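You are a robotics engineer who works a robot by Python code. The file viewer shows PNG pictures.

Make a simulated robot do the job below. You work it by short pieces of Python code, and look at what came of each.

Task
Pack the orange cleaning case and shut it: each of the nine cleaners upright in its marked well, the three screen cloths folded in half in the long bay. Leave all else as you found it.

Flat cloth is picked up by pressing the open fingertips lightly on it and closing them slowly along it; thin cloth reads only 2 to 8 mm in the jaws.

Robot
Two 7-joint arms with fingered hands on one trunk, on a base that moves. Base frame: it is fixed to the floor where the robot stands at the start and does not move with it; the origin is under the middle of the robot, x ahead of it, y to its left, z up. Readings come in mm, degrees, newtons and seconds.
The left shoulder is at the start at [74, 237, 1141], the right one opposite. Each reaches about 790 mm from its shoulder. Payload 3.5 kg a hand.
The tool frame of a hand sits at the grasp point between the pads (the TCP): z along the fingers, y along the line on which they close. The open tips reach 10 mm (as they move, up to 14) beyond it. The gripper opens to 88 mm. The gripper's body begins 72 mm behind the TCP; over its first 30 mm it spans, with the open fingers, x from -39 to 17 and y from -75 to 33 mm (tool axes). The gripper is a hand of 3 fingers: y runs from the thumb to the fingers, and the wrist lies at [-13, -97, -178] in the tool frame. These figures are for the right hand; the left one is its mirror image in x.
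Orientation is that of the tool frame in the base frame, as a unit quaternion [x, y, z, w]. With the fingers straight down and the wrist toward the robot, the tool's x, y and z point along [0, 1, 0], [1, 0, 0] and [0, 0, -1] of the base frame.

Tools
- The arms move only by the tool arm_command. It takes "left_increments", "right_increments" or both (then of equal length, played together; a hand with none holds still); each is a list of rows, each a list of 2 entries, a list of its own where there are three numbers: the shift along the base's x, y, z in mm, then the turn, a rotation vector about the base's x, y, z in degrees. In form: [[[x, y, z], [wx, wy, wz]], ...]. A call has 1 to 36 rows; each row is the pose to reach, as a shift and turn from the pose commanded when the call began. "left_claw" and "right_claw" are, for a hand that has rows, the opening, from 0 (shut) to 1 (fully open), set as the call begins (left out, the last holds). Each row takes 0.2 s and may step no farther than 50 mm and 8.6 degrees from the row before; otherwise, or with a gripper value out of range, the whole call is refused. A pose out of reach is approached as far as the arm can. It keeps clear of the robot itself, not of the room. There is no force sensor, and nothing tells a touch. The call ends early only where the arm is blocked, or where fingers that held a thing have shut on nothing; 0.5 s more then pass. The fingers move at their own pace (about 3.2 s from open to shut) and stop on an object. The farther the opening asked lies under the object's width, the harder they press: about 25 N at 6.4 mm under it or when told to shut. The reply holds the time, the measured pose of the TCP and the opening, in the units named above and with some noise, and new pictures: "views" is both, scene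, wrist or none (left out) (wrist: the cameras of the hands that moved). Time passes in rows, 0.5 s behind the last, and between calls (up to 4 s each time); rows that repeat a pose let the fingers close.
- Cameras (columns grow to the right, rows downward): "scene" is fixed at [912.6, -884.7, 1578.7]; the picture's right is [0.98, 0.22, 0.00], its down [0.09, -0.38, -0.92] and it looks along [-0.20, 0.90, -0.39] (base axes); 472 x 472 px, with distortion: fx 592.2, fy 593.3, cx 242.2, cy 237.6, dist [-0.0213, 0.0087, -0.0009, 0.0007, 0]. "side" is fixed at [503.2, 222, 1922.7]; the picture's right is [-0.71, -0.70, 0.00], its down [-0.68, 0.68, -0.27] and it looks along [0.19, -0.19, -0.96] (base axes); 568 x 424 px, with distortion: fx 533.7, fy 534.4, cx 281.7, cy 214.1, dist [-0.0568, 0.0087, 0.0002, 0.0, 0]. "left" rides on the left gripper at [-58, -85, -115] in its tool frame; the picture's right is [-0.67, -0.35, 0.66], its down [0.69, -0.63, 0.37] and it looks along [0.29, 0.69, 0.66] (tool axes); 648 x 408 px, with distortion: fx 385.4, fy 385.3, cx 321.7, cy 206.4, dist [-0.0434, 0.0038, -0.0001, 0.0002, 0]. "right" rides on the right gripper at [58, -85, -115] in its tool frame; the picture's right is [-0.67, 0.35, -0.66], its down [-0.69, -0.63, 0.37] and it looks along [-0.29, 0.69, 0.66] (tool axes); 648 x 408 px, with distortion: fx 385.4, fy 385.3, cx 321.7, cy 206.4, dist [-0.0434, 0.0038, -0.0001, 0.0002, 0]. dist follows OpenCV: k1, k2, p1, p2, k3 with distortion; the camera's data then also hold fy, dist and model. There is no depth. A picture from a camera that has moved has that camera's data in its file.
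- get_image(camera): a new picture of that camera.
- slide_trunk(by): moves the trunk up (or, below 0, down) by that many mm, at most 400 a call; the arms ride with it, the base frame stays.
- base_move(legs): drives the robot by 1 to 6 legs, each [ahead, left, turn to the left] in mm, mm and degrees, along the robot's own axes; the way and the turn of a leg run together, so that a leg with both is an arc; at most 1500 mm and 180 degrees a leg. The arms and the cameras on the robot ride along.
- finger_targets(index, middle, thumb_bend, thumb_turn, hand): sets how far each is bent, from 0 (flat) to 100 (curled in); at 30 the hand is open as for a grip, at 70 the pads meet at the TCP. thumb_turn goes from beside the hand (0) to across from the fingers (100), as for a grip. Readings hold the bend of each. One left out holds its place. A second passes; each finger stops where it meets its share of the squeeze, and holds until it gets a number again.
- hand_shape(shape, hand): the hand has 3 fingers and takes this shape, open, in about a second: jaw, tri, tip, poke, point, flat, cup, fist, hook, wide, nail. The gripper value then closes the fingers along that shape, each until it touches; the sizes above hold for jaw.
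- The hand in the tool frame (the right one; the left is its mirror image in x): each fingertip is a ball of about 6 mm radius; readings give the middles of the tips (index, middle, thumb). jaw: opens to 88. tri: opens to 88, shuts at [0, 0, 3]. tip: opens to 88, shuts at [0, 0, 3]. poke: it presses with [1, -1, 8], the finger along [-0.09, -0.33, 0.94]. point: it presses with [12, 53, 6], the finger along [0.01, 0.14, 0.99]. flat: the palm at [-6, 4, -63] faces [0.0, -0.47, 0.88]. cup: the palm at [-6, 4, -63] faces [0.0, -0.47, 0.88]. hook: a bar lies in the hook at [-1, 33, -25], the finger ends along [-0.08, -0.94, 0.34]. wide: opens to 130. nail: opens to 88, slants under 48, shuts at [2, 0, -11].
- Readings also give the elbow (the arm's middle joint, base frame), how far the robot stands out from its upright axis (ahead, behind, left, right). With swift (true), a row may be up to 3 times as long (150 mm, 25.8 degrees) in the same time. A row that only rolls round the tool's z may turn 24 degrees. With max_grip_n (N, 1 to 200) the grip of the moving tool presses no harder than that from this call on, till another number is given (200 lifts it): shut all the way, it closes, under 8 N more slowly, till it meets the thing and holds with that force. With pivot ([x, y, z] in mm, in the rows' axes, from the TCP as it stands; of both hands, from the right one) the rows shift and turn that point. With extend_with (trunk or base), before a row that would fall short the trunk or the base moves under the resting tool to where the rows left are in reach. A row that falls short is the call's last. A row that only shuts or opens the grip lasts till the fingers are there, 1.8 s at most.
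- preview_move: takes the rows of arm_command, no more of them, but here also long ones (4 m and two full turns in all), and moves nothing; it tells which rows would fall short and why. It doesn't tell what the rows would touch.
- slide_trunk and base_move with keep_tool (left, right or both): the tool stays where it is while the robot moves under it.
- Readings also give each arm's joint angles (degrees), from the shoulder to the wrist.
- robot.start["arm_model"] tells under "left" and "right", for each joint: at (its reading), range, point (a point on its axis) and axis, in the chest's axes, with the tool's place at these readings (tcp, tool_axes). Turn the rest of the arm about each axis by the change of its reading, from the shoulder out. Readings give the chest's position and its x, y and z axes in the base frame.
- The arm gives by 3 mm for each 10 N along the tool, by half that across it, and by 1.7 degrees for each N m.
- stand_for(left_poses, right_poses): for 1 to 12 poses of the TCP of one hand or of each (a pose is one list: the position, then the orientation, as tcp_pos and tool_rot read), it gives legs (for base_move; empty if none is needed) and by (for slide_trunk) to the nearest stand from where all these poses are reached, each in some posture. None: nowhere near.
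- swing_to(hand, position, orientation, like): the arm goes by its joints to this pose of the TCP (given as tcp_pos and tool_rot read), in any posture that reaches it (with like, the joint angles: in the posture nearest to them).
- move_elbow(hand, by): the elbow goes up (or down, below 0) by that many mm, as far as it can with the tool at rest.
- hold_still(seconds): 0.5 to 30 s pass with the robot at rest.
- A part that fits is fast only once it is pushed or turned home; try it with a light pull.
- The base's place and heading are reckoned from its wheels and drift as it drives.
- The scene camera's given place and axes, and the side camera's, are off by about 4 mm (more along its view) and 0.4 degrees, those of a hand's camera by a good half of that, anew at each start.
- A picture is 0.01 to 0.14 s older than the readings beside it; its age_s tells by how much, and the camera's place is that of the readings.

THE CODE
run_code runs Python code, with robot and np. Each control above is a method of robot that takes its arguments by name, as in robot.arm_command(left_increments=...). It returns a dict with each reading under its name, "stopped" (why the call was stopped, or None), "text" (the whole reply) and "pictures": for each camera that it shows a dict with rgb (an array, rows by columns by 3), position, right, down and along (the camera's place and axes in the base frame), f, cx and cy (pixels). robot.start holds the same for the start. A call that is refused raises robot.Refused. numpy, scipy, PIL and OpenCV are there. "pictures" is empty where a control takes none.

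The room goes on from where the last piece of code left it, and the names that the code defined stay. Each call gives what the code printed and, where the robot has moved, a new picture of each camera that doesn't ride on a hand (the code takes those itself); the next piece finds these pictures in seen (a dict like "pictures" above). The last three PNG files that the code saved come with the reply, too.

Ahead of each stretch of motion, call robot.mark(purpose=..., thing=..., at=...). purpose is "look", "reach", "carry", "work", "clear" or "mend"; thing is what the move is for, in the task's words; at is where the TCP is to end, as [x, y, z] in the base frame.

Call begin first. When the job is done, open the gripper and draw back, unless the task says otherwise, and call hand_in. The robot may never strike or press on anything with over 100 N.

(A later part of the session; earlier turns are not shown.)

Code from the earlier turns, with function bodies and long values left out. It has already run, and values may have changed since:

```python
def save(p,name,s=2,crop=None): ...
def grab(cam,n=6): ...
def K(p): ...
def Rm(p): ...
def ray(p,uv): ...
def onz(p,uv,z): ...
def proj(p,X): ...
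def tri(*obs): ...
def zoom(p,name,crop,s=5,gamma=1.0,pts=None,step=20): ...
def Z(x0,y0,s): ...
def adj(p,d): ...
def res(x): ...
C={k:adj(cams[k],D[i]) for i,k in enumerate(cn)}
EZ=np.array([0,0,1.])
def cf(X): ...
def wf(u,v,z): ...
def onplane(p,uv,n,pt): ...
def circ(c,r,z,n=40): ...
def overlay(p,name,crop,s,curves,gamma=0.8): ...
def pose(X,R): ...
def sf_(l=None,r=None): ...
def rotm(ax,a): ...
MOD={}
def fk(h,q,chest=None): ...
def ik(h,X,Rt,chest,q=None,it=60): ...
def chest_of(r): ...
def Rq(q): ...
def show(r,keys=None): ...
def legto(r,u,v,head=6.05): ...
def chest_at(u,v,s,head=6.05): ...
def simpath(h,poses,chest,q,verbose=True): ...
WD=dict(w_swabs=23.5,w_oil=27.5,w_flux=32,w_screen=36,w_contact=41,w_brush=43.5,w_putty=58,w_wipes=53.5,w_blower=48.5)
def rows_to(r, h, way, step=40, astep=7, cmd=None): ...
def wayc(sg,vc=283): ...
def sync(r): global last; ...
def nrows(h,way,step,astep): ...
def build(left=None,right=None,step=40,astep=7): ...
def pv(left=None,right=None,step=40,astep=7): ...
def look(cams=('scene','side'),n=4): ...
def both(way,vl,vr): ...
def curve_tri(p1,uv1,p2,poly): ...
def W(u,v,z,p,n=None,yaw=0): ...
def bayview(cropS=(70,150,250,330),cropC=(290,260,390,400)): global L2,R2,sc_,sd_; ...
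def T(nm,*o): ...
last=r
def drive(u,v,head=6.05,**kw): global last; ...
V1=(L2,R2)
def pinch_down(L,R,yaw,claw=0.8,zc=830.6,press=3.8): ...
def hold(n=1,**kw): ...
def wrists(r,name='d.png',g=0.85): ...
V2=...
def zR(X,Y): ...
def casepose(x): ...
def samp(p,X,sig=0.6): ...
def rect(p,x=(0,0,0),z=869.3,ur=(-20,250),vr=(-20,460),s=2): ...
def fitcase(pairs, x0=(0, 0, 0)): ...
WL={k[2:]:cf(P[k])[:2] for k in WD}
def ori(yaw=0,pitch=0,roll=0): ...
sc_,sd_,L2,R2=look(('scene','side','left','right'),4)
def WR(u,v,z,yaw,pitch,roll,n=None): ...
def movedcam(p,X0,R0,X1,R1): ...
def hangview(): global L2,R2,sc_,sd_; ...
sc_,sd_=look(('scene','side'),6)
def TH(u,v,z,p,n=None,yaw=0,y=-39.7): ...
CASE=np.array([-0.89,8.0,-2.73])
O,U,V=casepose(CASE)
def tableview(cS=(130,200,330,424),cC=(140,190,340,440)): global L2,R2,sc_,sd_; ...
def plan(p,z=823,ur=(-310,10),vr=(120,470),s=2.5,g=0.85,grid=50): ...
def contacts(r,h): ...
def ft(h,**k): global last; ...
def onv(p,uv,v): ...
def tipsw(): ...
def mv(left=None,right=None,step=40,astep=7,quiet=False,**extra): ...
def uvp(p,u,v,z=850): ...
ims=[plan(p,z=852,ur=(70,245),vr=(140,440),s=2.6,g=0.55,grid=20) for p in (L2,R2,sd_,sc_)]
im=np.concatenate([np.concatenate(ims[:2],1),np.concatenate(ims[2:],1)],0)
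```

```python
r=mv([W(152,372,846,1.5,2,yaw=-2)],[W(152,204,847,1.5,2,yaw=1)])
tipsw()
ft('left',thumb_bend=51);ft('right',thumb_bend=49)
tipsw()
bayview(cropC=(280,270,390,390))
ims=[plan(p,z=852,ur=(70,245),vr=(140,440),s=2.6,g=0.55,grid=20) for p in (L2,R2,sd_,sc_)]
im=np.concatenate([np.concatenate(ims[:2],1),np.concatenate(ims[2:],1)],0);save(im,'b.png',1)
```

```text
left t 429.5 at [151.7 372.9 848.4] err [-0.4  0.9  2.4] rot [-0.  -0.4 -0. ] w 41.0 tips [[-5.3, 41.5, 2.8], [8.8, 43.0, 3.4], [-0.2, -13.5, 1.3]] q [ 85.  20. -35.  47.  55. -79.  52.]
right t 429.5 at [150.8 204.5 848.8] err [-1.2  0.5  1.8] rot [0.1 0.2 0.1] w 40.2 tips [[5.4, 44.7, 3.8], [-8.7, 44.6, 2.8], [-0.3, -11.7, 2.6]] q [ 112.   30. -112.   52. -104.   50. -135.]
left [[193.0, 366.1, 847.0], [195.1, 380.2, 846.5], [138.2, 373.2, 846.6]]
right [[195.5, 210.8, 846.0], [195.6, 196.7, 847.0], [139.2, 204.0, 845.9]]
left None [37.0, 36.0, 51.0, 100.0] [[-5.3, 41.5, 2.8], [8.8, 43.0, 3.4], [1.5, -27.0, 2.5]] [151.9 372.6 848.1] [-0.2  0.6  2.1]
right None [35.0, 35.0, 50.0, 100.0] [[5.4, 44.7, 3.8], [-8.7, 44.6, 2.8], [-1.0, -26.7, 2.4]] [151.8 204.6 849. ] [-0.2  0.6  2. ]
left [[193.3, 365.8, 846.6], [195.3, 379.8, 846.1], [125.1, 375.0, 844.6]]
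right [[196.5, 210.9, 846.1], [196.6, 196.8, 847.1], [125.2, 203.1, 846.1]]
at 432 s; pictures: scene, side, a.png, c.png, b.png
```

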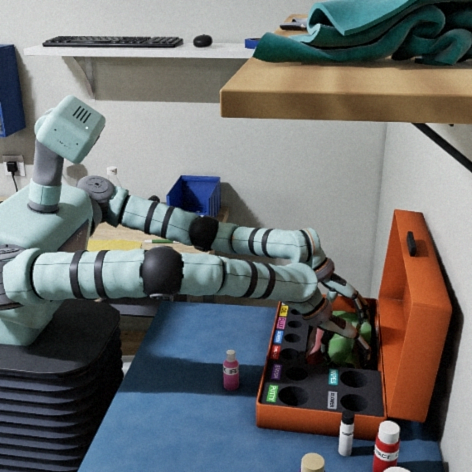

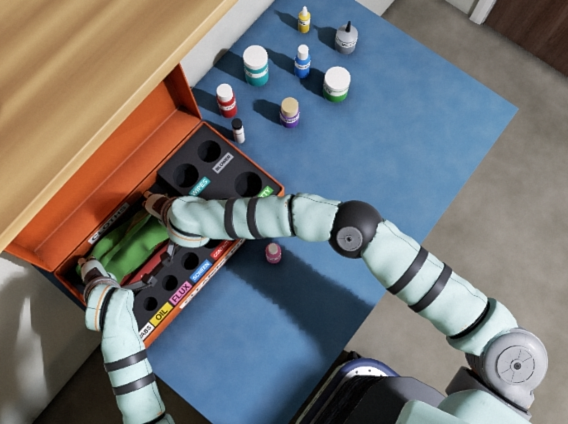

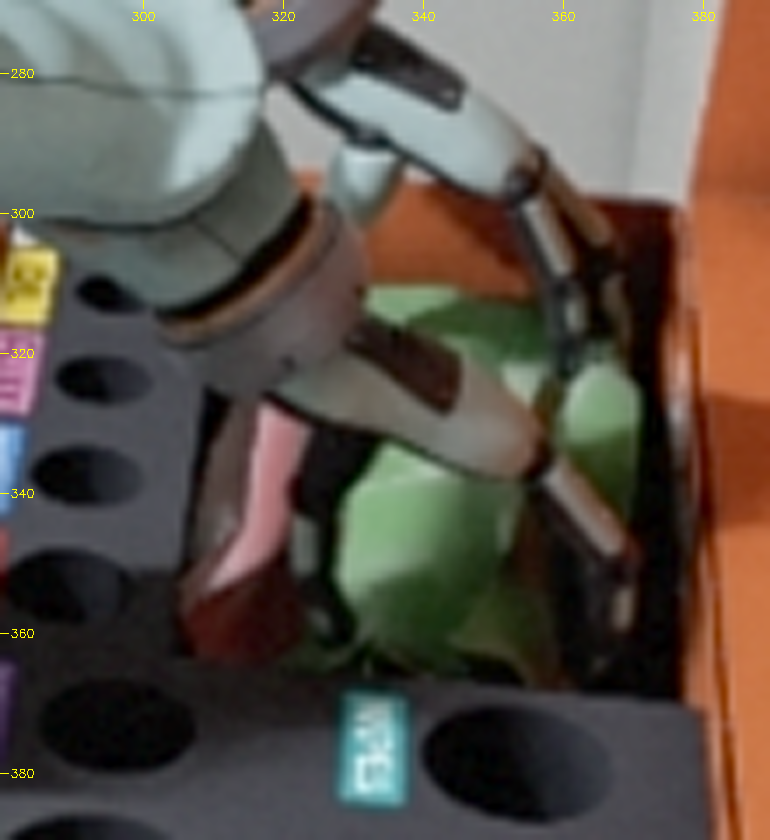

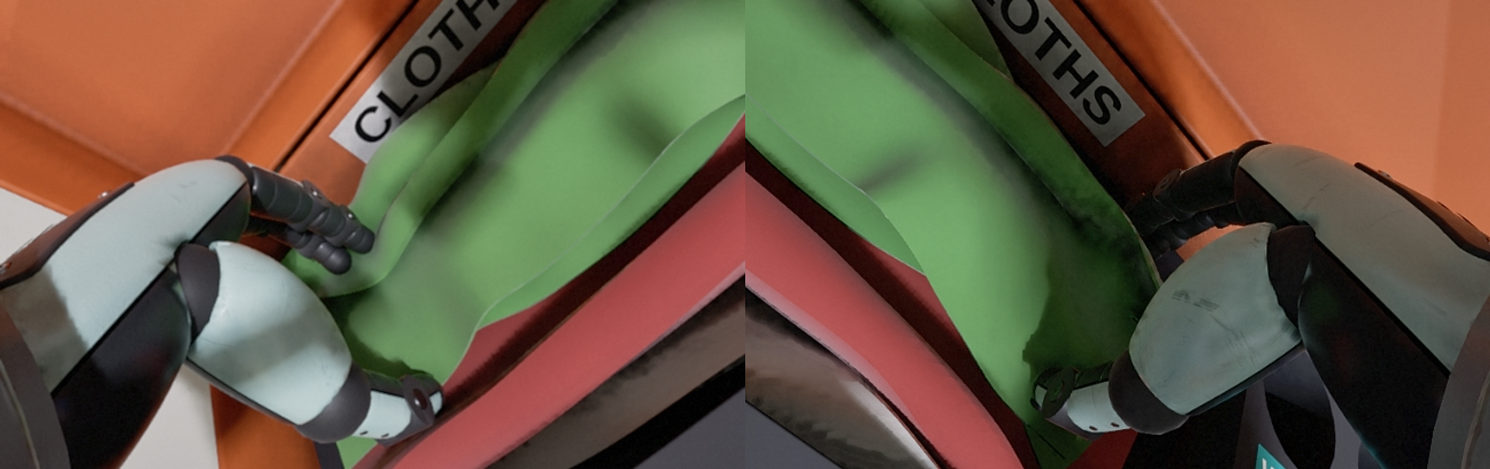

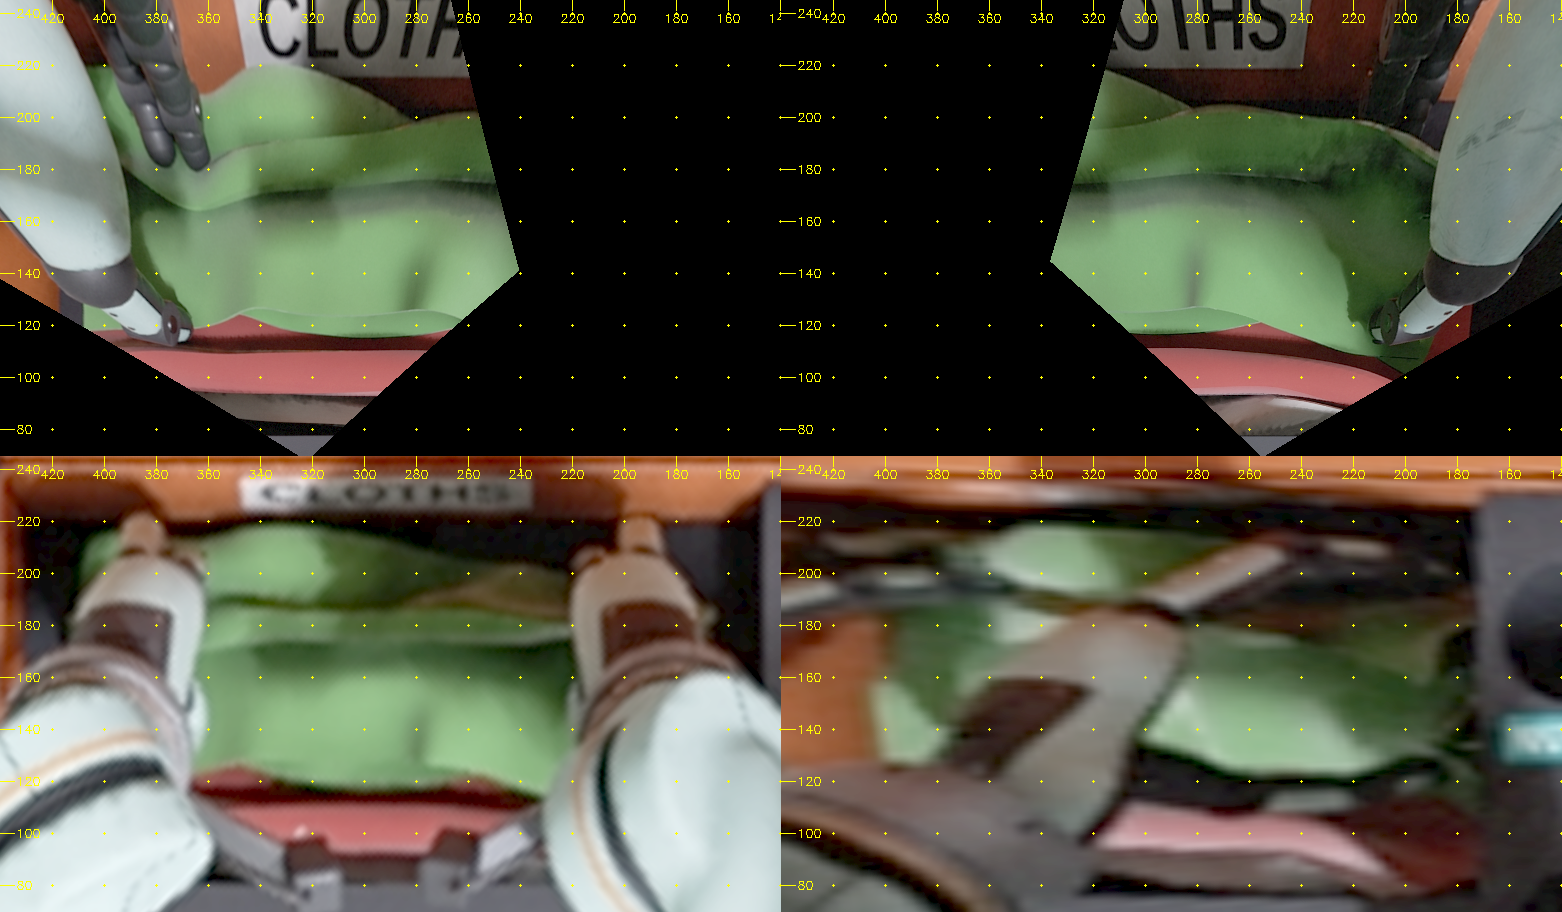

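```python
print(MOD['right']['rng'].T, MOD['right']['q0'])
B={'flux':(-69,113,29,903),'swabs':(161,-36,20,904),'contact':(228,-71,37,912),'brush':(108,-144,40,895),'wipes':(238,-178,50.5,906),'putty':(76,-269,54.5,879),'screen':(167,-254,33,914),'oil':(239,-346,25,904),'blower':(135,-375,46,913)}
qR=np.array(last['right_joint angles'])
def reach(u,v,z,ch,yaw=0,pitch=0,q=qR):
    best=None
    q_,e,pts=ik('right',wf(u,v,z),ori(yaw,pitch),ch,q,150)
    return q_,e,pts
for stand in [(-565,200,-150),(-565,150,-150),(-565,100,-150),(-565,130,-200)]:
    ch=chest_at(*stand)
    print('stand',stand,'chest',cf(ch[0]))
    for n,b in B.items():
        o=[]
        for (u,v,z) in [(b[0],b[1],875),(b[0],b[1],1000),(*WL[n],1000),(*WL[n],890)]:
            q_,e,pts=reach(u,v,z,ch); o.append(f'{e:5.1f} j4 {q_[3]:4.0f} j7 {q_[6]:5.0f}')
        print(f'{n:8s}',' | '.join(o))
```

```text
[[ -66.  -23. -147.    2. -164. -164. -172.]
 [ 170.  147.  147.  144.  164.  164.  172.]] [ 133.74   58.13  -77.36  118.68 -118.99  107.67 -123.95]
stand (-565, 200, -150) chest [-482.6  205.4  973.2]
flux       0.1 j4  133 j7   -95 |   0.3 j4  122 j7  -121 |   0.1 j4   72 j7  -131 |   0.1 j4   83 j7  -112
swabs      0.0 j4   82 j7  -148 |   0.1 j4   70 j7  -167 |   0.1 j4   33 j7  -146 |   0.2 j4   52 j7  -124
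contact    5.4 j4   54 j7  -170 |  78.9 j4   32 j7  -170 |   0.0 j4   92 j7  -130 |   0.0 j4  102 j7  -111
brush      0.1 j4   92 j7  -158 |  17.7 j4   81 j7  -170 |   0.0 j4   94 j7  -136 |   0.2 j4  104 j7  -117
wipes    108.9 j4   29 j7  -170 | 167.9 j4   27 j7  -170 |   0.0 j4   57 j7  -158 |   0.1 j4   70 j7  -140
putty     50.4 j4   84 j7  -170 |  97.7 j4   71 j7  -170 |   0.0 j4   98 j7  -143 |   0.0 j4  108 j7  -124
screen    89.4 j4   56 j7  -170 | 154.4 j4   33 j7  -170 |   0.0 j4   83 j7  -129 |   0.0 j4   93 j7  -110
oil      214.1 j4    4 j7  -170 | 271.5 j4   64 j7  -155 |   0.0 j4   57 j7  -135 |   0.0 j4   69 j7  -117
blower   233.6 j4   17 j7  -170 | 251.1 j4   25 j7  -170 |   0.0 j4   63 j7  -162 |   0.2 j4   75 j7  -145
stand (-565, 150, -150) chest [-482.6  155.4  973.2]
flux       0.2 j4  128 j7   -91 |   0.0 j4  117 j7  -116 |   0.0 j4   58 j7  -135 |   0.0 j4   71 j7  -116
swabs      0.2 j4   82 j7  -142 |   0.0 j4   70 j7  -161 |  58.5 j4    4 j7  -170 |   1.1 j4   11 j7  -146
contact    0.0 j4   55 j7  -164 |  52.3 j4   36 j7  -170 |   0.0 j4   85 j7  -129 |   0.0 j4   95 j7  -110
brush      0.0 j4   96 j7  -148 |   0.0 j4   85 j7  -167 |   0.0 j4   89 j7  -134 |   0.2 j4   99 j7  -115
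wipes     58.0 j4   42 j7  -170 | 145.6 j4   22 j7  -170 |   0.0 j4   50 j7  -157 |   0.1 j4   64 j7  -139
putty      5.0 j4   92 j7  -170 |  57.5 j4   80 j7  -170 |   0.0 j4   95 j7  -138 |   0.0 j4  105 j7  -119
screen    42.6 j4   66 j7  -170 |  99.2 j4   50 j7  -170 |   0.1 j4   74 j7  -130 |   0.1 j4   84 j7  -112
oil      152.7 j4   14 j7  -170 | 320.3 j4   35 j7  -168 |   0.1 j4   34 j7  -145 |   0.2 j4   53 j7  -124
blower   141.9 j4   49 j7  -170 | 219.2 j4   17 j7  -170 |   0.0 j4   60 j7  -159 |   0.1 j4   72 j7  -141
stand (-565, 100, -150) chest [-482.6  105.4  973.2]
flux       0.0 j4  121 j7   -90 |   0.0 j4  110 j7  -114 |   0.0 j4   37 j7  -143 |   0.1 j4   55 j7  -123
swabs      0.1 j4   80 j7  -137 |   0.0 j4   68 j7  -157 | 237.1 j4   62 j7  -126 | 119.2 j4    4 j7  -164
contact    0.3 j4   55 j7  -159 |  35.9 j4   35 j7  -170 |   0.1 j4   76 j7  -130 |   0.0 j4   86 j7  -112
brush      0.1 j4   98 j7  -139 |   0.1 j4   87 j7  -159 |   0.0 j4   83 j7  -132 |   0.0 j4   93 j7  -114
wipes     22.7 j4   48 j7  -170 | 111.1 j4   18 j7  -170 |   0.1 j4   39 j7  -160 |   0.1 j4   56 j7  -140
putty      0.0 j4   98 j7  -160 |  21.4 j4   87 j7  -170 |   0.0 j4   91 j7  -134 |   0.2 j4  101 j7  -115
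screen     2.2 j4   73 j7  -170 |  60.0 j4   59 j7  -170 |   0.0 j4   61 j7  -134 |   0.0 j4   73 j7  -116
oil      177.4 j4   17 j7  -170 | 186.0 j4   29 j7  -170 | 125.0 j4   18 j7  -154 |   0.3 j4   15 j7  -144
blower    85.7 j4   65 j7  -170 | 139.3 j4   47 j7  -170 |   0.0 j4   54 j7  -157 |   0.0 j4   67 j7  -139
stand (-565, 130, -200) chest [-461.2  136.5  918.2]
flux       0.1 j4  125 j7   -99 |   0.3 j4  110 j7  -126 |   0.2 j4   47 j7  -145 |   0.0 j4   66 j7  -123
swabs      0.3 j4   84 j7  -144 |   0.1 j4   67 j7  -165 | 123.7 j4    4 j7  -170 |  22.2 j4   26 j7  -142
contact    0.0 j4   60 j7  -163 |  62.6 j4   33 j7  -170 |   0.1 j4   78 j7  -136 |   0.0 j4   93 j7  -117
brush      0.1 j4   99 j7  -151 |   0.5 j4   83 j7  -170 |   0.0 j4   84 j7  -140 |   0.0 j4   98 j7  -121
wipes     41.8 j4   51 j7  -170 | 127.1 j4   11 j7  -170 |   0.2 j4   44 j7  -164 |   0.2 j4   65 j7  -142
putty     10.5 j4   96 j7  -170 |  66.8 j4   80 j7  -170 |   0.0 j4   91 j7  -144 |   0.0 j4  105 j7  -125
screen    35.4 j4   72 j7  -170 | 101.6 j4   50 j7  -170 |   0.0 j4   65 j7  -139 |   0.1 j4   81 j7  -119
oil      197.7 j4   20 j7  -170 | 230.4 j4    4 j7  -170 |  11.4 j4    4 j7  -166 |   0.0 j4   45 j7  -132
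blower   123.8 j4   59 j7  -170 | 213.2 j4   21 j7  -170 |   0.1 j4   56 j7  -164 |   0.1 j4   74 j7  -144
at 432 s; pictures: none, as the robot has not moved
```

```python
def okyaws(u,v,zs,ch,pitch=0):
    out=[]
    for yaw in range(-70,51,10):
        good=True;j4=[];j7=[]
        for z in zs:
            q_,e,pts=reach(u,v,z,ch,yaw,pitch)
            if e>0.5 or q_[3]<22 or q_[6]<-164: good=False;break
            j4.append(q_[3])
        if good: out.append(f'{yaw}:{min(j4):.0f}')
    return ' '.join(out)
for stand in [(-565,170,-150),(-565,120,-150)]:
    ch=chest_at(*stand)
    print('stand',stand,'chest',cf(ch[0]))
    for n,b in B.items():
        print(f'{n:8s} pick',okyaws(b[0],b[1],(875,990),ch),'  || well',okyaws(*WL[n],(890,990),ch))
```

```text
stand (-565, 170, -150) chest [-482.6  175.4  973.2]
flux     pick -70:97 -60:101 -50:105 -40:109 -30:113 -20:116 -10:118 0:120 10:121 20:122 30:121 40:120   || well -40:35 -30:47 -20:55 -10:61 0:66 10:69 20:71 30:72
swabs    pick -70:42 -60:51 -50:59 -40:64 -30:68 -20:70 -10:71 0:71   || well 20:31
contact  pick -30:33 -20:38   || well -70:53 -60:61 -50:68 -40:74 -30:79 -20:84 -10:87 0:89 10:91 20:91 30:91
brush    pick -70:71 -60:76 -50:80 -40:83 -30:85 -20:86 -10:86   || well -70:63 -60:69 -50:75 -40:80 -30:85 -20:88 -10:91 0:93 10:93 20:93
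wipes    pick    || well -40:31 -30:42 -20:49 -10:53 0:56
putty    pick -70:76 -60:79 -50:82 -40:84 -30:84 -20:84   || well -70:74 -60:80 -50:85 -40:89 -30:92 -20:95 -10:97 0:98 10:98 20:97
screen   pick -70:36 -60:45 -50:50 -40:54 -30:55   || well -70:23 -60:40 -50:51 -40:59 -30:66 -20:71 -10:76 0:79 10:81 20:83 30:83
oil      pick    || well -20:25 -10:39 0:47 10:53 20:56 30:57
blower   pick -70:28 -60:37 -50:41   || well -60:26 -50:41 -40:49 -30:55 -20:60 -10:62 0:63
stand (-565, 120, -150) chest [-482.6  125.4  973.2]
flux     pick -70:88 -60:92 -50:97 -40:101 -30:105 -20:109 -10:112 0:114 10:116 20:117 30:117 40:116   || well -20:30 -10:42 0:50 10:55 20:58 30:59
swabs    pick -70:33 -60:45 -50:54 -40:60 -30:65 -20:68 -10:70 0:70   || well 
contact  pick -30:28 -20:35   || well -70:32 -60:45 -50:54 -40:62 -30:68 -20:74 -10:78 0:81 10:83 20:84 30:84
brush    pick -70:71 -60:76 -50:80 -40:84 -30:86 -20:88 -10:88 0:87   || well -70:50 -60:58 -50:66 -40:72 -30:77 -20:81 -10:84 0:87 10:88 20:88 30:87
wipes    pick    || well -20:35 -10:42 0:46
putty    pick -70:80 -60:83 -50:86 -40:88 -30:89 -20:89   || well -70:66 -60:73 -50:78 -40:83 -30:87 -20:91 -10:93 0:94 10:95 20:94
screen   pick -70:42 -60:50 -50:56 -40:59 -30:61 -20:62   || well -40:40 -30:50 -20:58 -10:64 0:68 10:71 20:73 30:73
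oil      pick    || well 10:23 20:33
blower   pick -70:44 -60:50 -50:54 -40:56   || well -50:24 -40:39 -30:47 -20:53 -10:57 0:59
at 432 s; pictures: none, as the robot has not moved
```

```python
def okyaws(u,v,zs,ch,pitch=0,ys=range(-50,41,5)):
    out=[]
    for yaw in ys:
        good=True;j4=[];j7=[]
        for z in zs:
            q_,e,pts=reach(u,v,z,ch,yaw,pitch)
            if e>0.5 or q_[3]<18 or q_[6]<-168: good=False;break
            j4.append(q_[3]);j7.append(q_[6])
        if good: out.append(f'{yaw}:{min(j4):.0f}/{min(j7):.0f}')
    return ' '.join(out)
for stand in [(-560,170,-150),(-558,120,-150),(-555,70,-150),(-558,120,-210)]:
    ch=chest_at(*stand)
    print('stand',stand,'chest',cf(ch[0]))
    for n in ['wipes','oil','blower','contact']:
        b=B[n]
        print(f'{n:8s} pick',okyaws(b[0],b[1],(878,928),ch),'  || well',okyaws(*WL[n],(890,945),ch,ys=range(-20,41,10)))
```

```text
stand (-560, 170, -150) chest [-477.6  175.4  973.2]
wipes    pick -50:21/-149 -45:28/-149 -40:33/-151 -35:36/-154 -30:38/-157 -25:39/-162 -20:40/-167   || well -20:58/-132 -10:62/-138 0:64/-146 10:64/-157
oil      pick    || well -20:41/-124 -10:50/-125 0:56/-128 10:61/-133 20:64/-140 30:65/-150 40:65/-161
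blower   pick -50:54/-148 -45:55/-152 -40:56/-157 -35:56/-163   || well -20:68/-132 -10:70/-140 0:71/-150 10:70/-162
contact  pick -50:35/-135 -45:40/-135 -40:44/-137 -35:47/-139 -30:49/-142 -25:51/-145 -20:52/-149 -15:53/-154 -10:53/-160 -5:53/-166   || well -20:90/-107 -10:93/-112 0:95/-119 10:97/-127 20:97/-136 30:97/-148 40:95/-163
stand (-558, 120, -150) chest [-475.6  125.4  973.2]
wipes    pick -50:29/-142 -45:34/-142 -40:38/-144 -35:41/-146 -30:43/-150 -25:45/-154 -20:46/-158 -15:47/-164   || well -20:49/-134 -10:54/-139 0:57/-146 10:58/-156 20:58/-168
oil      pick    || well 0:32/-140 10:41/-142 20:46/-147 30:49/-156 40:50/-167
blower   pick -50:65/-138 -45:66/-142 -40:67/-147 -35:67/-152 -30:67/-158 -25:66/-164   || well -20:63/-131 -10:66/-138 0:67/-146 10:68/-157
contact  pick -50:30/-134 -45:36/-134 -40:41/-135 -35:45/-136 -30:48/-139 -25:50/-142 -20:52/-145 -15:53/-149 -10:54/-154 -5:54/-160 0:54/-166   || well -20:81/-109 -10:85/-113 0:88/-119 10:90/-126 20:91/-135 30:91/-146 40:90/-159
stand (-555, 70, -150) chest [-472.6   75.4  973.2]
wipes    pick -50:30/-138 -45:36/-138 -40:40/-139 -35:44/-141 -30:46/-144 -25:48/-148 -20:49/-152 -15:50/-157 -10:50/-162   || well -20:34/-139 -10:42/-142 0:47/-148 10:50/-156 20:50/-167
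oil      pick -40:21/-163 -35:25/-166   || well 
blower   pick -50:73/-130 -45:74/-134 -40:75/-138 -35:75/-143 -30:76/-148 -25:76/-154 -20:75/-160 -15:74/-167   || well -20:56/-131 -10:60/-137 0:62/-145 10:63/-155 20:63/-167
contact  pick -45:29/-135 -40:36/-135 -35:40/-135 -30:44/-137 -25:47/-139 -20:49/-142 -15:51/-146 -10:52/-150 -5:53/-155 0:53/-161 5:53/-167   || well -20:69/-112 -10:74/-115 0:78/-120 10:81/-126 20:83/-135 30:83/-145 40:83/-157
stand (-558, 120, -210) chest [-449.9  126.7  907.2]
wipes    pick -50:35/-145 -45:39/-146 -40:42/-148 -35:45/-151 -30:47/-154 -25:48/-158 -20:49/-163 -15:49/-168   || well -20:50/-140 -10:54/-144 0:58/-151 10:59/-160
oil      pick    || well 0:27/-148 10:38/-149 20:44/-153 30:47/-161
blower   pick -50:65/-147 -45:66/-151 -40:67/-156 -35:67/-161 -30:67/-166   || well -20:63/-138 -10:66/-144 0:68/-152 10:68/-163
contact  pick -50:36/-138 -45:41/-138 -40:45/-139 -35:48/-141 -30:51/-144 -25:53/-147 -20:54/-150 -15:55/-154 -10:56/-159 -5:56/-164   || well -20:79/-117 -10:83/-121 0:86/-127 10:88/-134 20:89/-142 30:89/-152 40:88/-165
at 432 s; pictures: none, as the robot has not moved
```

```python
def pose(u,v,z,yaw=0,pitch=0): return [*map(float,wf(u,v,z)),*map(float,ori(yaw,pitch).as_quat())]
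ps=[pose(239,-346,880,-25),pose(239,-346,928,-25),pose(238,-178,880,-15),pose(238,-178,928,-15),pose(135,-375,930,-35),pose(177,112,940,0),pose(44,350,940,25),pose(228,-71,935,-10)]
r=robot.stand_for(right_poses=ps); print(r['text'])
ps2=ps[2:6]+[ps[7],pose(44,402,940,20)]
r=robot.stand_for(right_poses=ps2); print(r['text'])
```

```text
legs: [[75.0, -450.0, 0.0], [0.0, 0.0, 90.0]]
by: 0.0
legs: [[0.0, -300.0, 0.0], [0.0, 0.0, 60.0]]
by: 0.0
at 432 s; pictures: scene, side
```

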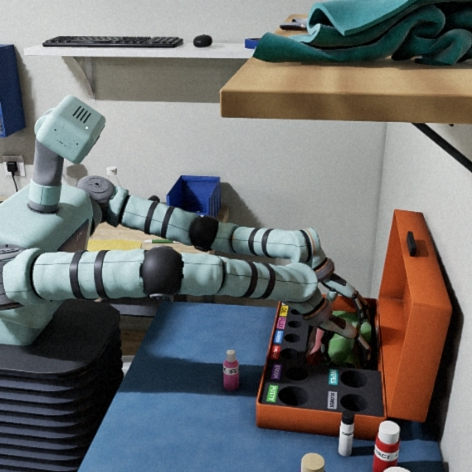

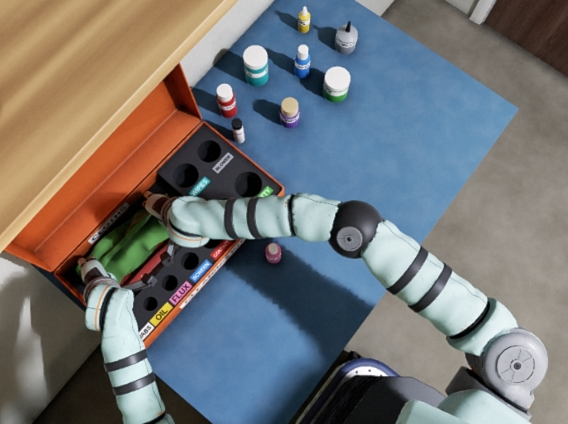

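```python
Lw=[W(152,372,885,1.5,n=1,yaw=-2),W(120,385,945,1,yaw=-6),W(-20,470,1000,0,yaw=-30),W(-140,560,1015,0,yaw=-55)]
Rw=[W(152,204,886,1.5,n=1,yaw=1),W(125,195,935,1,yaw=1),W(20,150,950,0,yaw=0),W(-67,115,940,0,yaw=0)]
pv(Lw,Rw)
chn=(np.array(last['chest position']),np.array(last['chest axes']).T)
simpath('left',[w[:2] for w in Lw],chn,np.array(last['left_joint angles']))
simpath('right',[w[:2] for w in Rw]+[W(-67,115,872,0),W(-67,115,945,0),W(44,295,945,0,yaw=10),W(44,295,885,0,yaw=10)],chn,np.array(last['right_joint angles']))
zoom(C['scene'],'a.png',(200,330,270,405),9,0.8)
zoom(V1[1],'b.png',(0,0,648,408),1.6,0.8);zoom(V2[1],'c.png',(0,0,648,408),1.6,0.8)
```

```text
every row is in reach
left [152. 372. 885.] err 0.0 [ 88.  20. -33.  46.  58. -83.  52.] elbow [-206.  504. 1007.]
left [120. 385. 945.] err 0.0 [ 87.  26. -29.  61.  67. -99.  56.] elbow [-209.  538. 1010.]
left [ -20.  470. 1000.] err 0.0 [  72.   48.  -15.   99.  105. -120.   53.] elbow [-266.  666.  989.]
left [-140.  560. 1015.] err 0.0 [  52.   66.    6.  111.  140. -124.   32.] elbow [-359.  751.  989.]
right [152. 204. 886.] err 0.0 [ 115.   31. -111.   51. -102.   53. -139.] elbow [-182.   36. 1129.]
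right [125. 195. 935.] err 0.0 [ 123.   38. -112.   64. -103.   57. -136.] elbow [-195.    8. 1176.]
right [ 20. 150. 950.] err 0.0 [ 134.   56. -118.  100. -115.   59. -116.] elbow [-242.  -72. 1236.]
right [-67. 115. 940.] err 0.0 [ 140.   68. -123.  123. -126.   63. -104.] elbow [-283. -124. 1250.]
right [-67. 115. 872.] err 0.0 [ 131.   63. -125.  124. -140.   61.  -92.] elbow [-253. -113. 1219.]
right [-67. 115. 945.] err 0.0 [ 142.   68. -124.  123. -125.   63. -105.] elbow [-285. -123. 1254.]
right [ 44. 295. 945.] err 0.0 [ 130.   33. -112.   77. -106.   58. -126.] elbow [-208.   42. 1208.]
right [ 44. 295. 885.] err 0.0 [ 125.   31. -114.   78. -112.   53. -118.] elbow [-196.   48. 1179.]
at 432 s; pictures: scene, side, a.png, b.png, c.png
```

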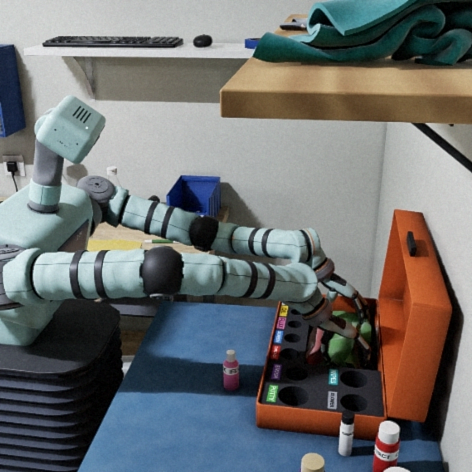

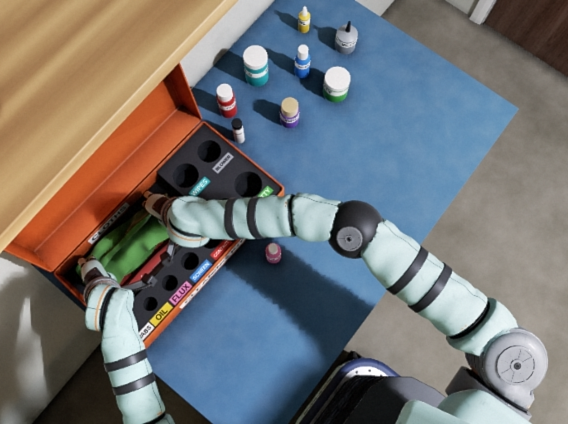

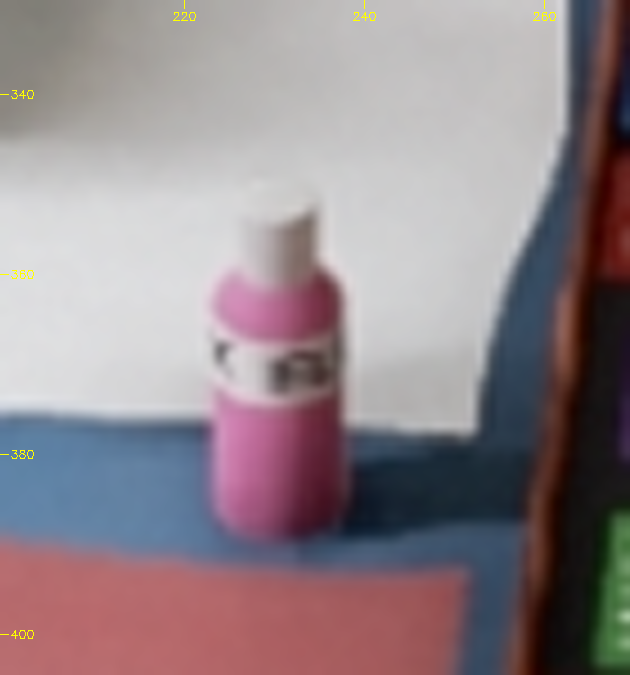

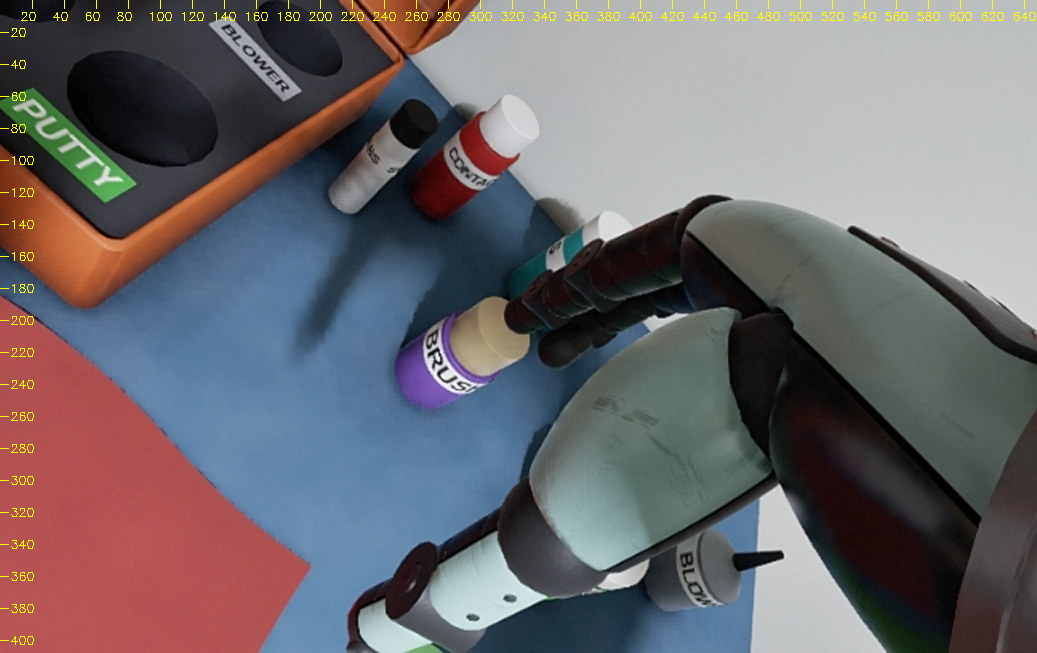

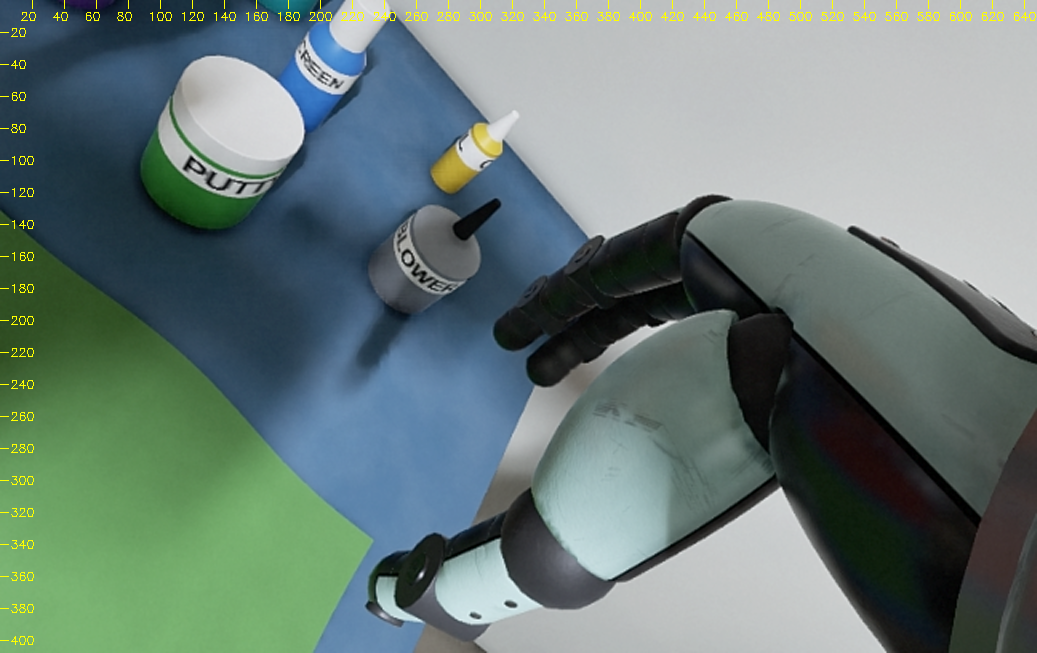

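```python
sc_,sd_=look(('scene','side'),3)
for nm,uv in [('bin bottom',(195,215)),('bench front',(140,256)),('bottle bottom',(112,205))]:
    print(nm,[cf(onz(sc_,uv,z)).tolist() for z in (700,800,900)])
zoom(C['scene'],'a.png',(60,150,260,330),4,0.9)
r=robot.get_image(camera='right');print(r['text'])
```

```text
bin bottom [[-451.9, 1354.8, 700.0], [-387.0, 1102.6, 800.0], [-322.1, 850.4, 900.0]]
bench front [[-547.8, 933.4, 700.0], [-472.0, 729.1, 800.0], [-396.3, 524.7, 900.0]]
bottle bottom [[-835.1, 1412.8, 700.0], [-726.7, 1154.0, 800.0], [-618.4, 895.2, 900.0]]
taken
at 432 s; pictures: a.png
```

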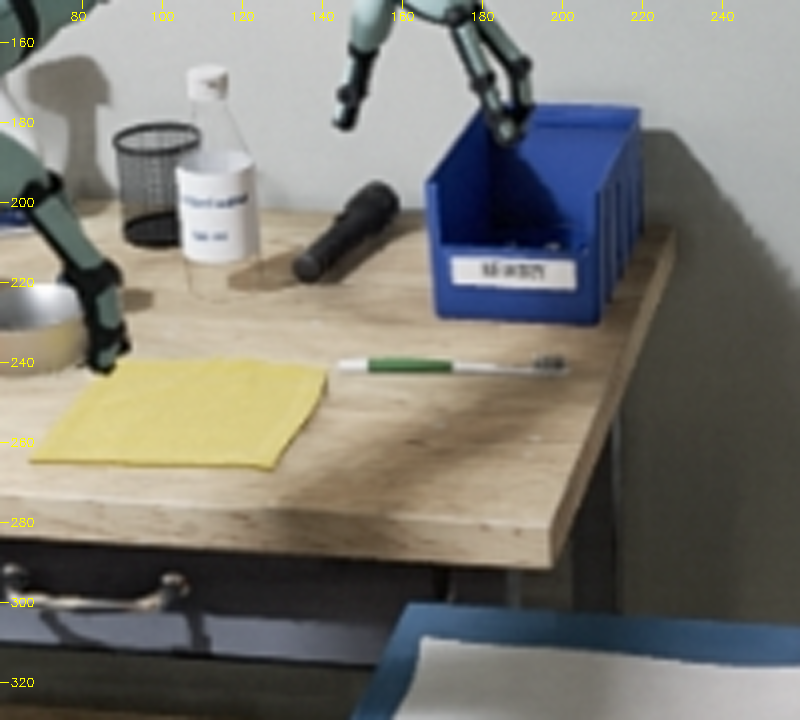

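```python
robot.mark(purpose="reach",thing="flux cleaner",at=[float(x) for x in wf(-67,115,940)])
Lw=[W(152,372,885,1.5,n=1,yaw=-2),W(120,385,945,1,yaw=-6),W(-20,460,995,0,yaw=-30),W(-140,540,1010,0,yaw=-55)]
Rw=[W(152,204,886,1.5,n=1,yaw=1),W(125,195,935,1,yaw=1),W(20,150,950,0,yaw=0),W(-67,115,940,0,yaw=0)]
r=mv(Lw,Rw)
bayview()
L3,R3=L2,R2
```

```text
left t 435.0 at [-140.7  541.1 1009.4] err [-0.7  1.1 -0.6] rot [-0.2 -0.2  0.3] w 54.6 tips [[-5.3, 41.5, 2.8], [9.6, 42.5, 3.3], [1.5, -27.0, 2.5]] q [  53.   67.    3.  114.  137. -118.   32.]
right t 435.0 at [-67.7 115.8 940.4] err [-0.7  0.7  0.4] rot [0.2 0.  0.1] w 59.3 tips [[5.4, 44.7, 3.8], [-8.7, 44.6, 2.8], [-0.7, -30.6, 1.4]] q [ 142.   68. -124.  124. -126.   63. -104.]
at 435 s; pictures: scene, side, b.png, a.png, c.png
```

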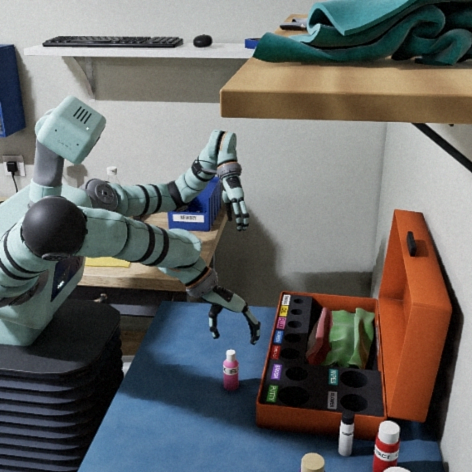

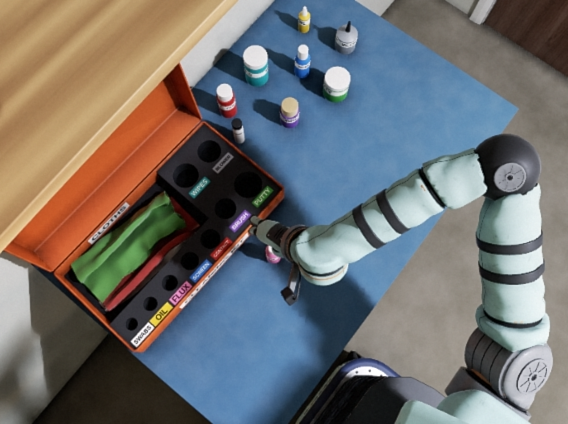

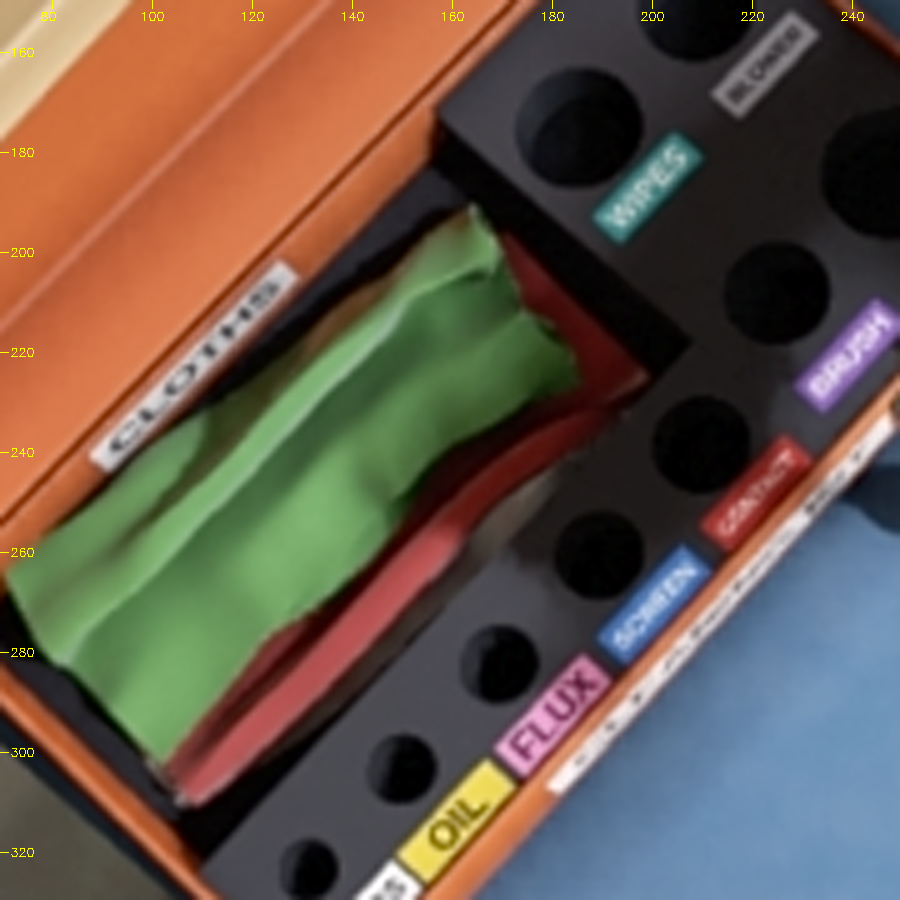

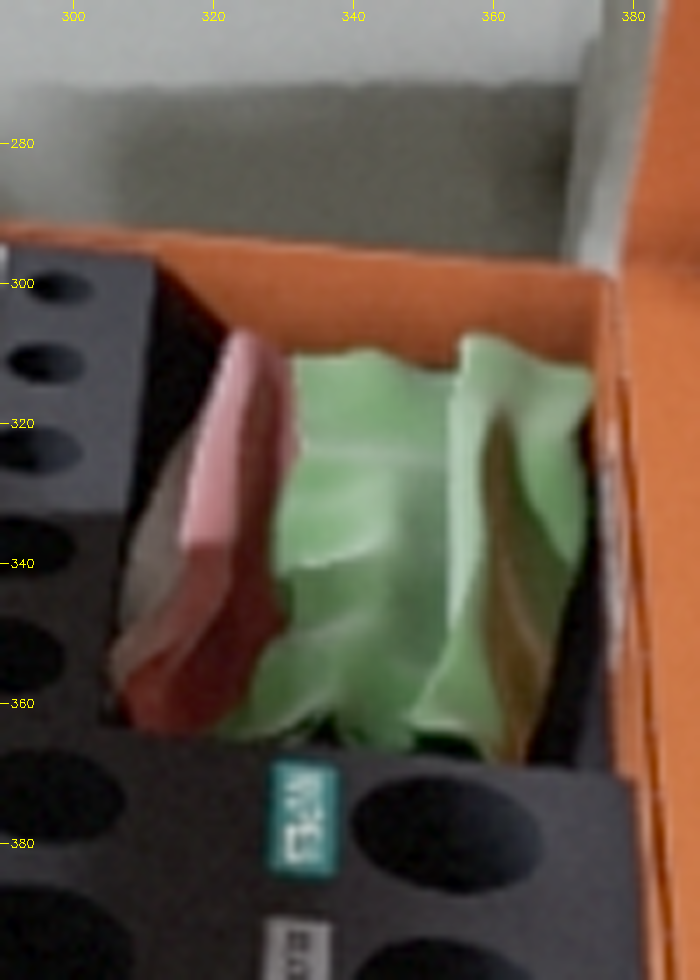

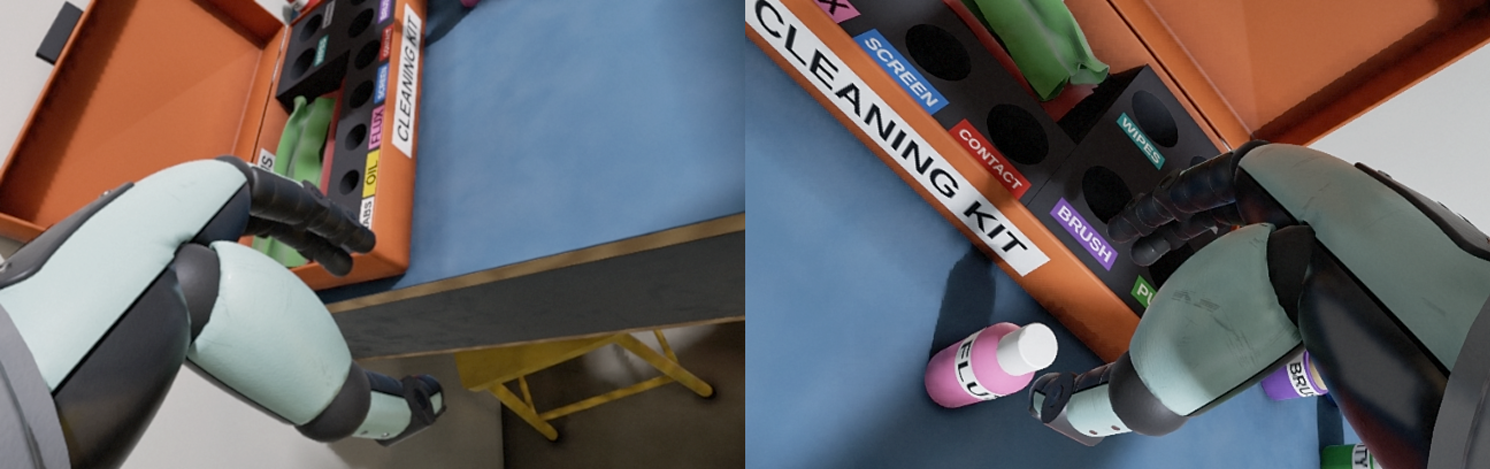

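```python
from scipy.optimize import minimize
from scipy.ndimage import map_coordinates, gaussian_filter
print(fitcase([(C['scene'],sc_,[(2,32,200,430),(110,215,8,75),(5,100,8,70)])],CASE))
print(fitcase([(C['side'],sd_,[(2,32,200,430),(110,215,5,75)])],CASE))
def gimg(p,g=0.6,s=0.7):
    return np.stack([gaussian_filter((p['rgb'][...,k]/255.)**g,s) for k in range(3)],-1)
def smp(G,uv): return np.stack([map_coordinates(G[...,k],[uv[:,1],uv[:,0]],order=1,mode='nearest') for k in range(3)],-1)
def edgescore(G,uvs,d=0.8):
    tot=[]
    for uv in uvs:
        t=np.gradient(uv,axis=0);t/=np.linalg.norm(t,axis=1)[:,None]+1e-9;n=np.c_[-t[:,1],t[:,0]]
        tot.append(np.sqrt(np.linalg.norm(smp(G,uv+d*n)-smp(G,uv-d*n),axis=1)+1e-4))
    return np.concatenate(tot).mean()
def arc(u,v,r,z,a0=0,a1=360,n=60):
    t=np.radians(np.linspace(a0,a1,n));return O+np.outer(u+r*np.cos(t),U)+np.outer(v+r*np.sin(t),V)+EZ*z
def fitgen(p,curves,x0,span,G=None,nrand=250):
    G=gimg(p) if G is None else G
    f=lambda x:-edgescore(G,[proj(p,c) for c in curves(x)])
    rs=np.random.RandomState(0);x0=np.array(x0,float);span=np.array(span,float)
    c=[x0]+[x0+span*rs.uniform(-1,1,len(x0)) for _ in range(nrand)];c.sort(key=f)
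    best=min((minimize(f,x,method='Nelder-Mead',options=dict(initial_simplex=np.vstack([x,x+np.diag(np.maximum(span*.2,.2))]),xatol=.02,fatol=1e-6)) for x in c[:4]),key=lambda s:s.fun)
    return best.x,-best.fun
def fitwell(p,n,z=869.3,a=(0,360),r=None,span=4):
    if r is None:
        x,s=fitgen(p,lambda x:[arc(x[0],x[1],x[2],z,*a)],[*WL[n],WD['w_'+n]/2],[span,span,1.])
    else:
        x,s=fitgen(p,lambda x:[arc(x[0],x[1],r,z,*a)],[*WL[n]],[span,span]);x=np.r_[x,r]
    print(n,'well',x.round(1),'d',round(2*x[2],1),'off',(x[:2]-WL[n]).round(1),'s',round(s,3));return x
def cyl(p,u,v,r,z0,z1,top=False,bottom=True):
    c=cf(p['position']);a=np.degrees(np.arctan2(c[1]-v,c[0]-u));h=np.degrees(np.arccos(r/np.hypot(c[0]-u,c[1]-v)));out=[]
    for s in(-1,1):
        t=np.radians(a+s*h);out.append(np.array([wf(u+r*np.cos(t),v+r*np.sin(t),z) for z in np.linspace(z0,z1,30)]))
    if bottom: out.append(arc(u,v,r,z0,a-h,a+h,30))
    if top: out.append(arc(u,v,r,z1))
    return out
ws=[fitwell(R3,n) for n in('screen','contact','wipes')]
wl=[fitwell(L3,n) for n in('oil','flux','screen','contact')]
xb,s=fitgen(R3,lambda x:cyl(R3,x[0],x[1],x[2],821.5,872),[-69,113,14.5],[5,5,1.5]);print('flux body',xb,s)
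xc,s=fitgen(R3,lambda x:cyl(R3,x[0],x[1],x[2],888,x[3],True,False),[-69,113,9.5,903],[5,5,1.5,3]);print('flux cap',xc,s)
overlay(R3,'a.png',(130,250,310,380),6,cyl(R3,*xb,821.5,872)+cyl(R3,*xc[:3],888,xc[3],True,False))
overlay(R3,'b.png',(100,0,420,200),3.5,[arc(*w,869.3) for w in ws],0.6)
```

```text
(array([-0.88271523,  8.4407852 , -2.73237033]), np.float64(0.36430467619906265))
(array([-0.83949574,  8.40053998, -2.71438901]), np.float64(0.35892711561606816))
screen well [ 45.3 240.9  18.4] d 36.9 off [1.4 3.5] s 0.369
contact well [ 45.2 180.2  20.4] d 40.8 off [1.3 3.2] s 0.342
wipes well [177.5 114.9  27.2] d 54.3 off [0.8 2.4] s 0.367
oil well [ 45.9 352.   13.5] d 27.0 off [2.3 1.5] s 0.453
flux well [ 46.1 296.9  15.4] d 30.8 off [2.5 1.6] s 0.459
screen well [ 46.4 239.1  18. ] d 36.0 off [2.5 1.7] s 0.385
contact well [ 46.3 179.4  20.1] d 40.1 off [2.4 2.4] s 0.374
flux body [-68.72368015 115.30285425  15.44608425] 0.6136214807440878
flux cap [-60.42773077 109.38651704   9.99300248 888.48486185] 0.7737550085330844
at 435 s; pictures: a.png, b.png
```

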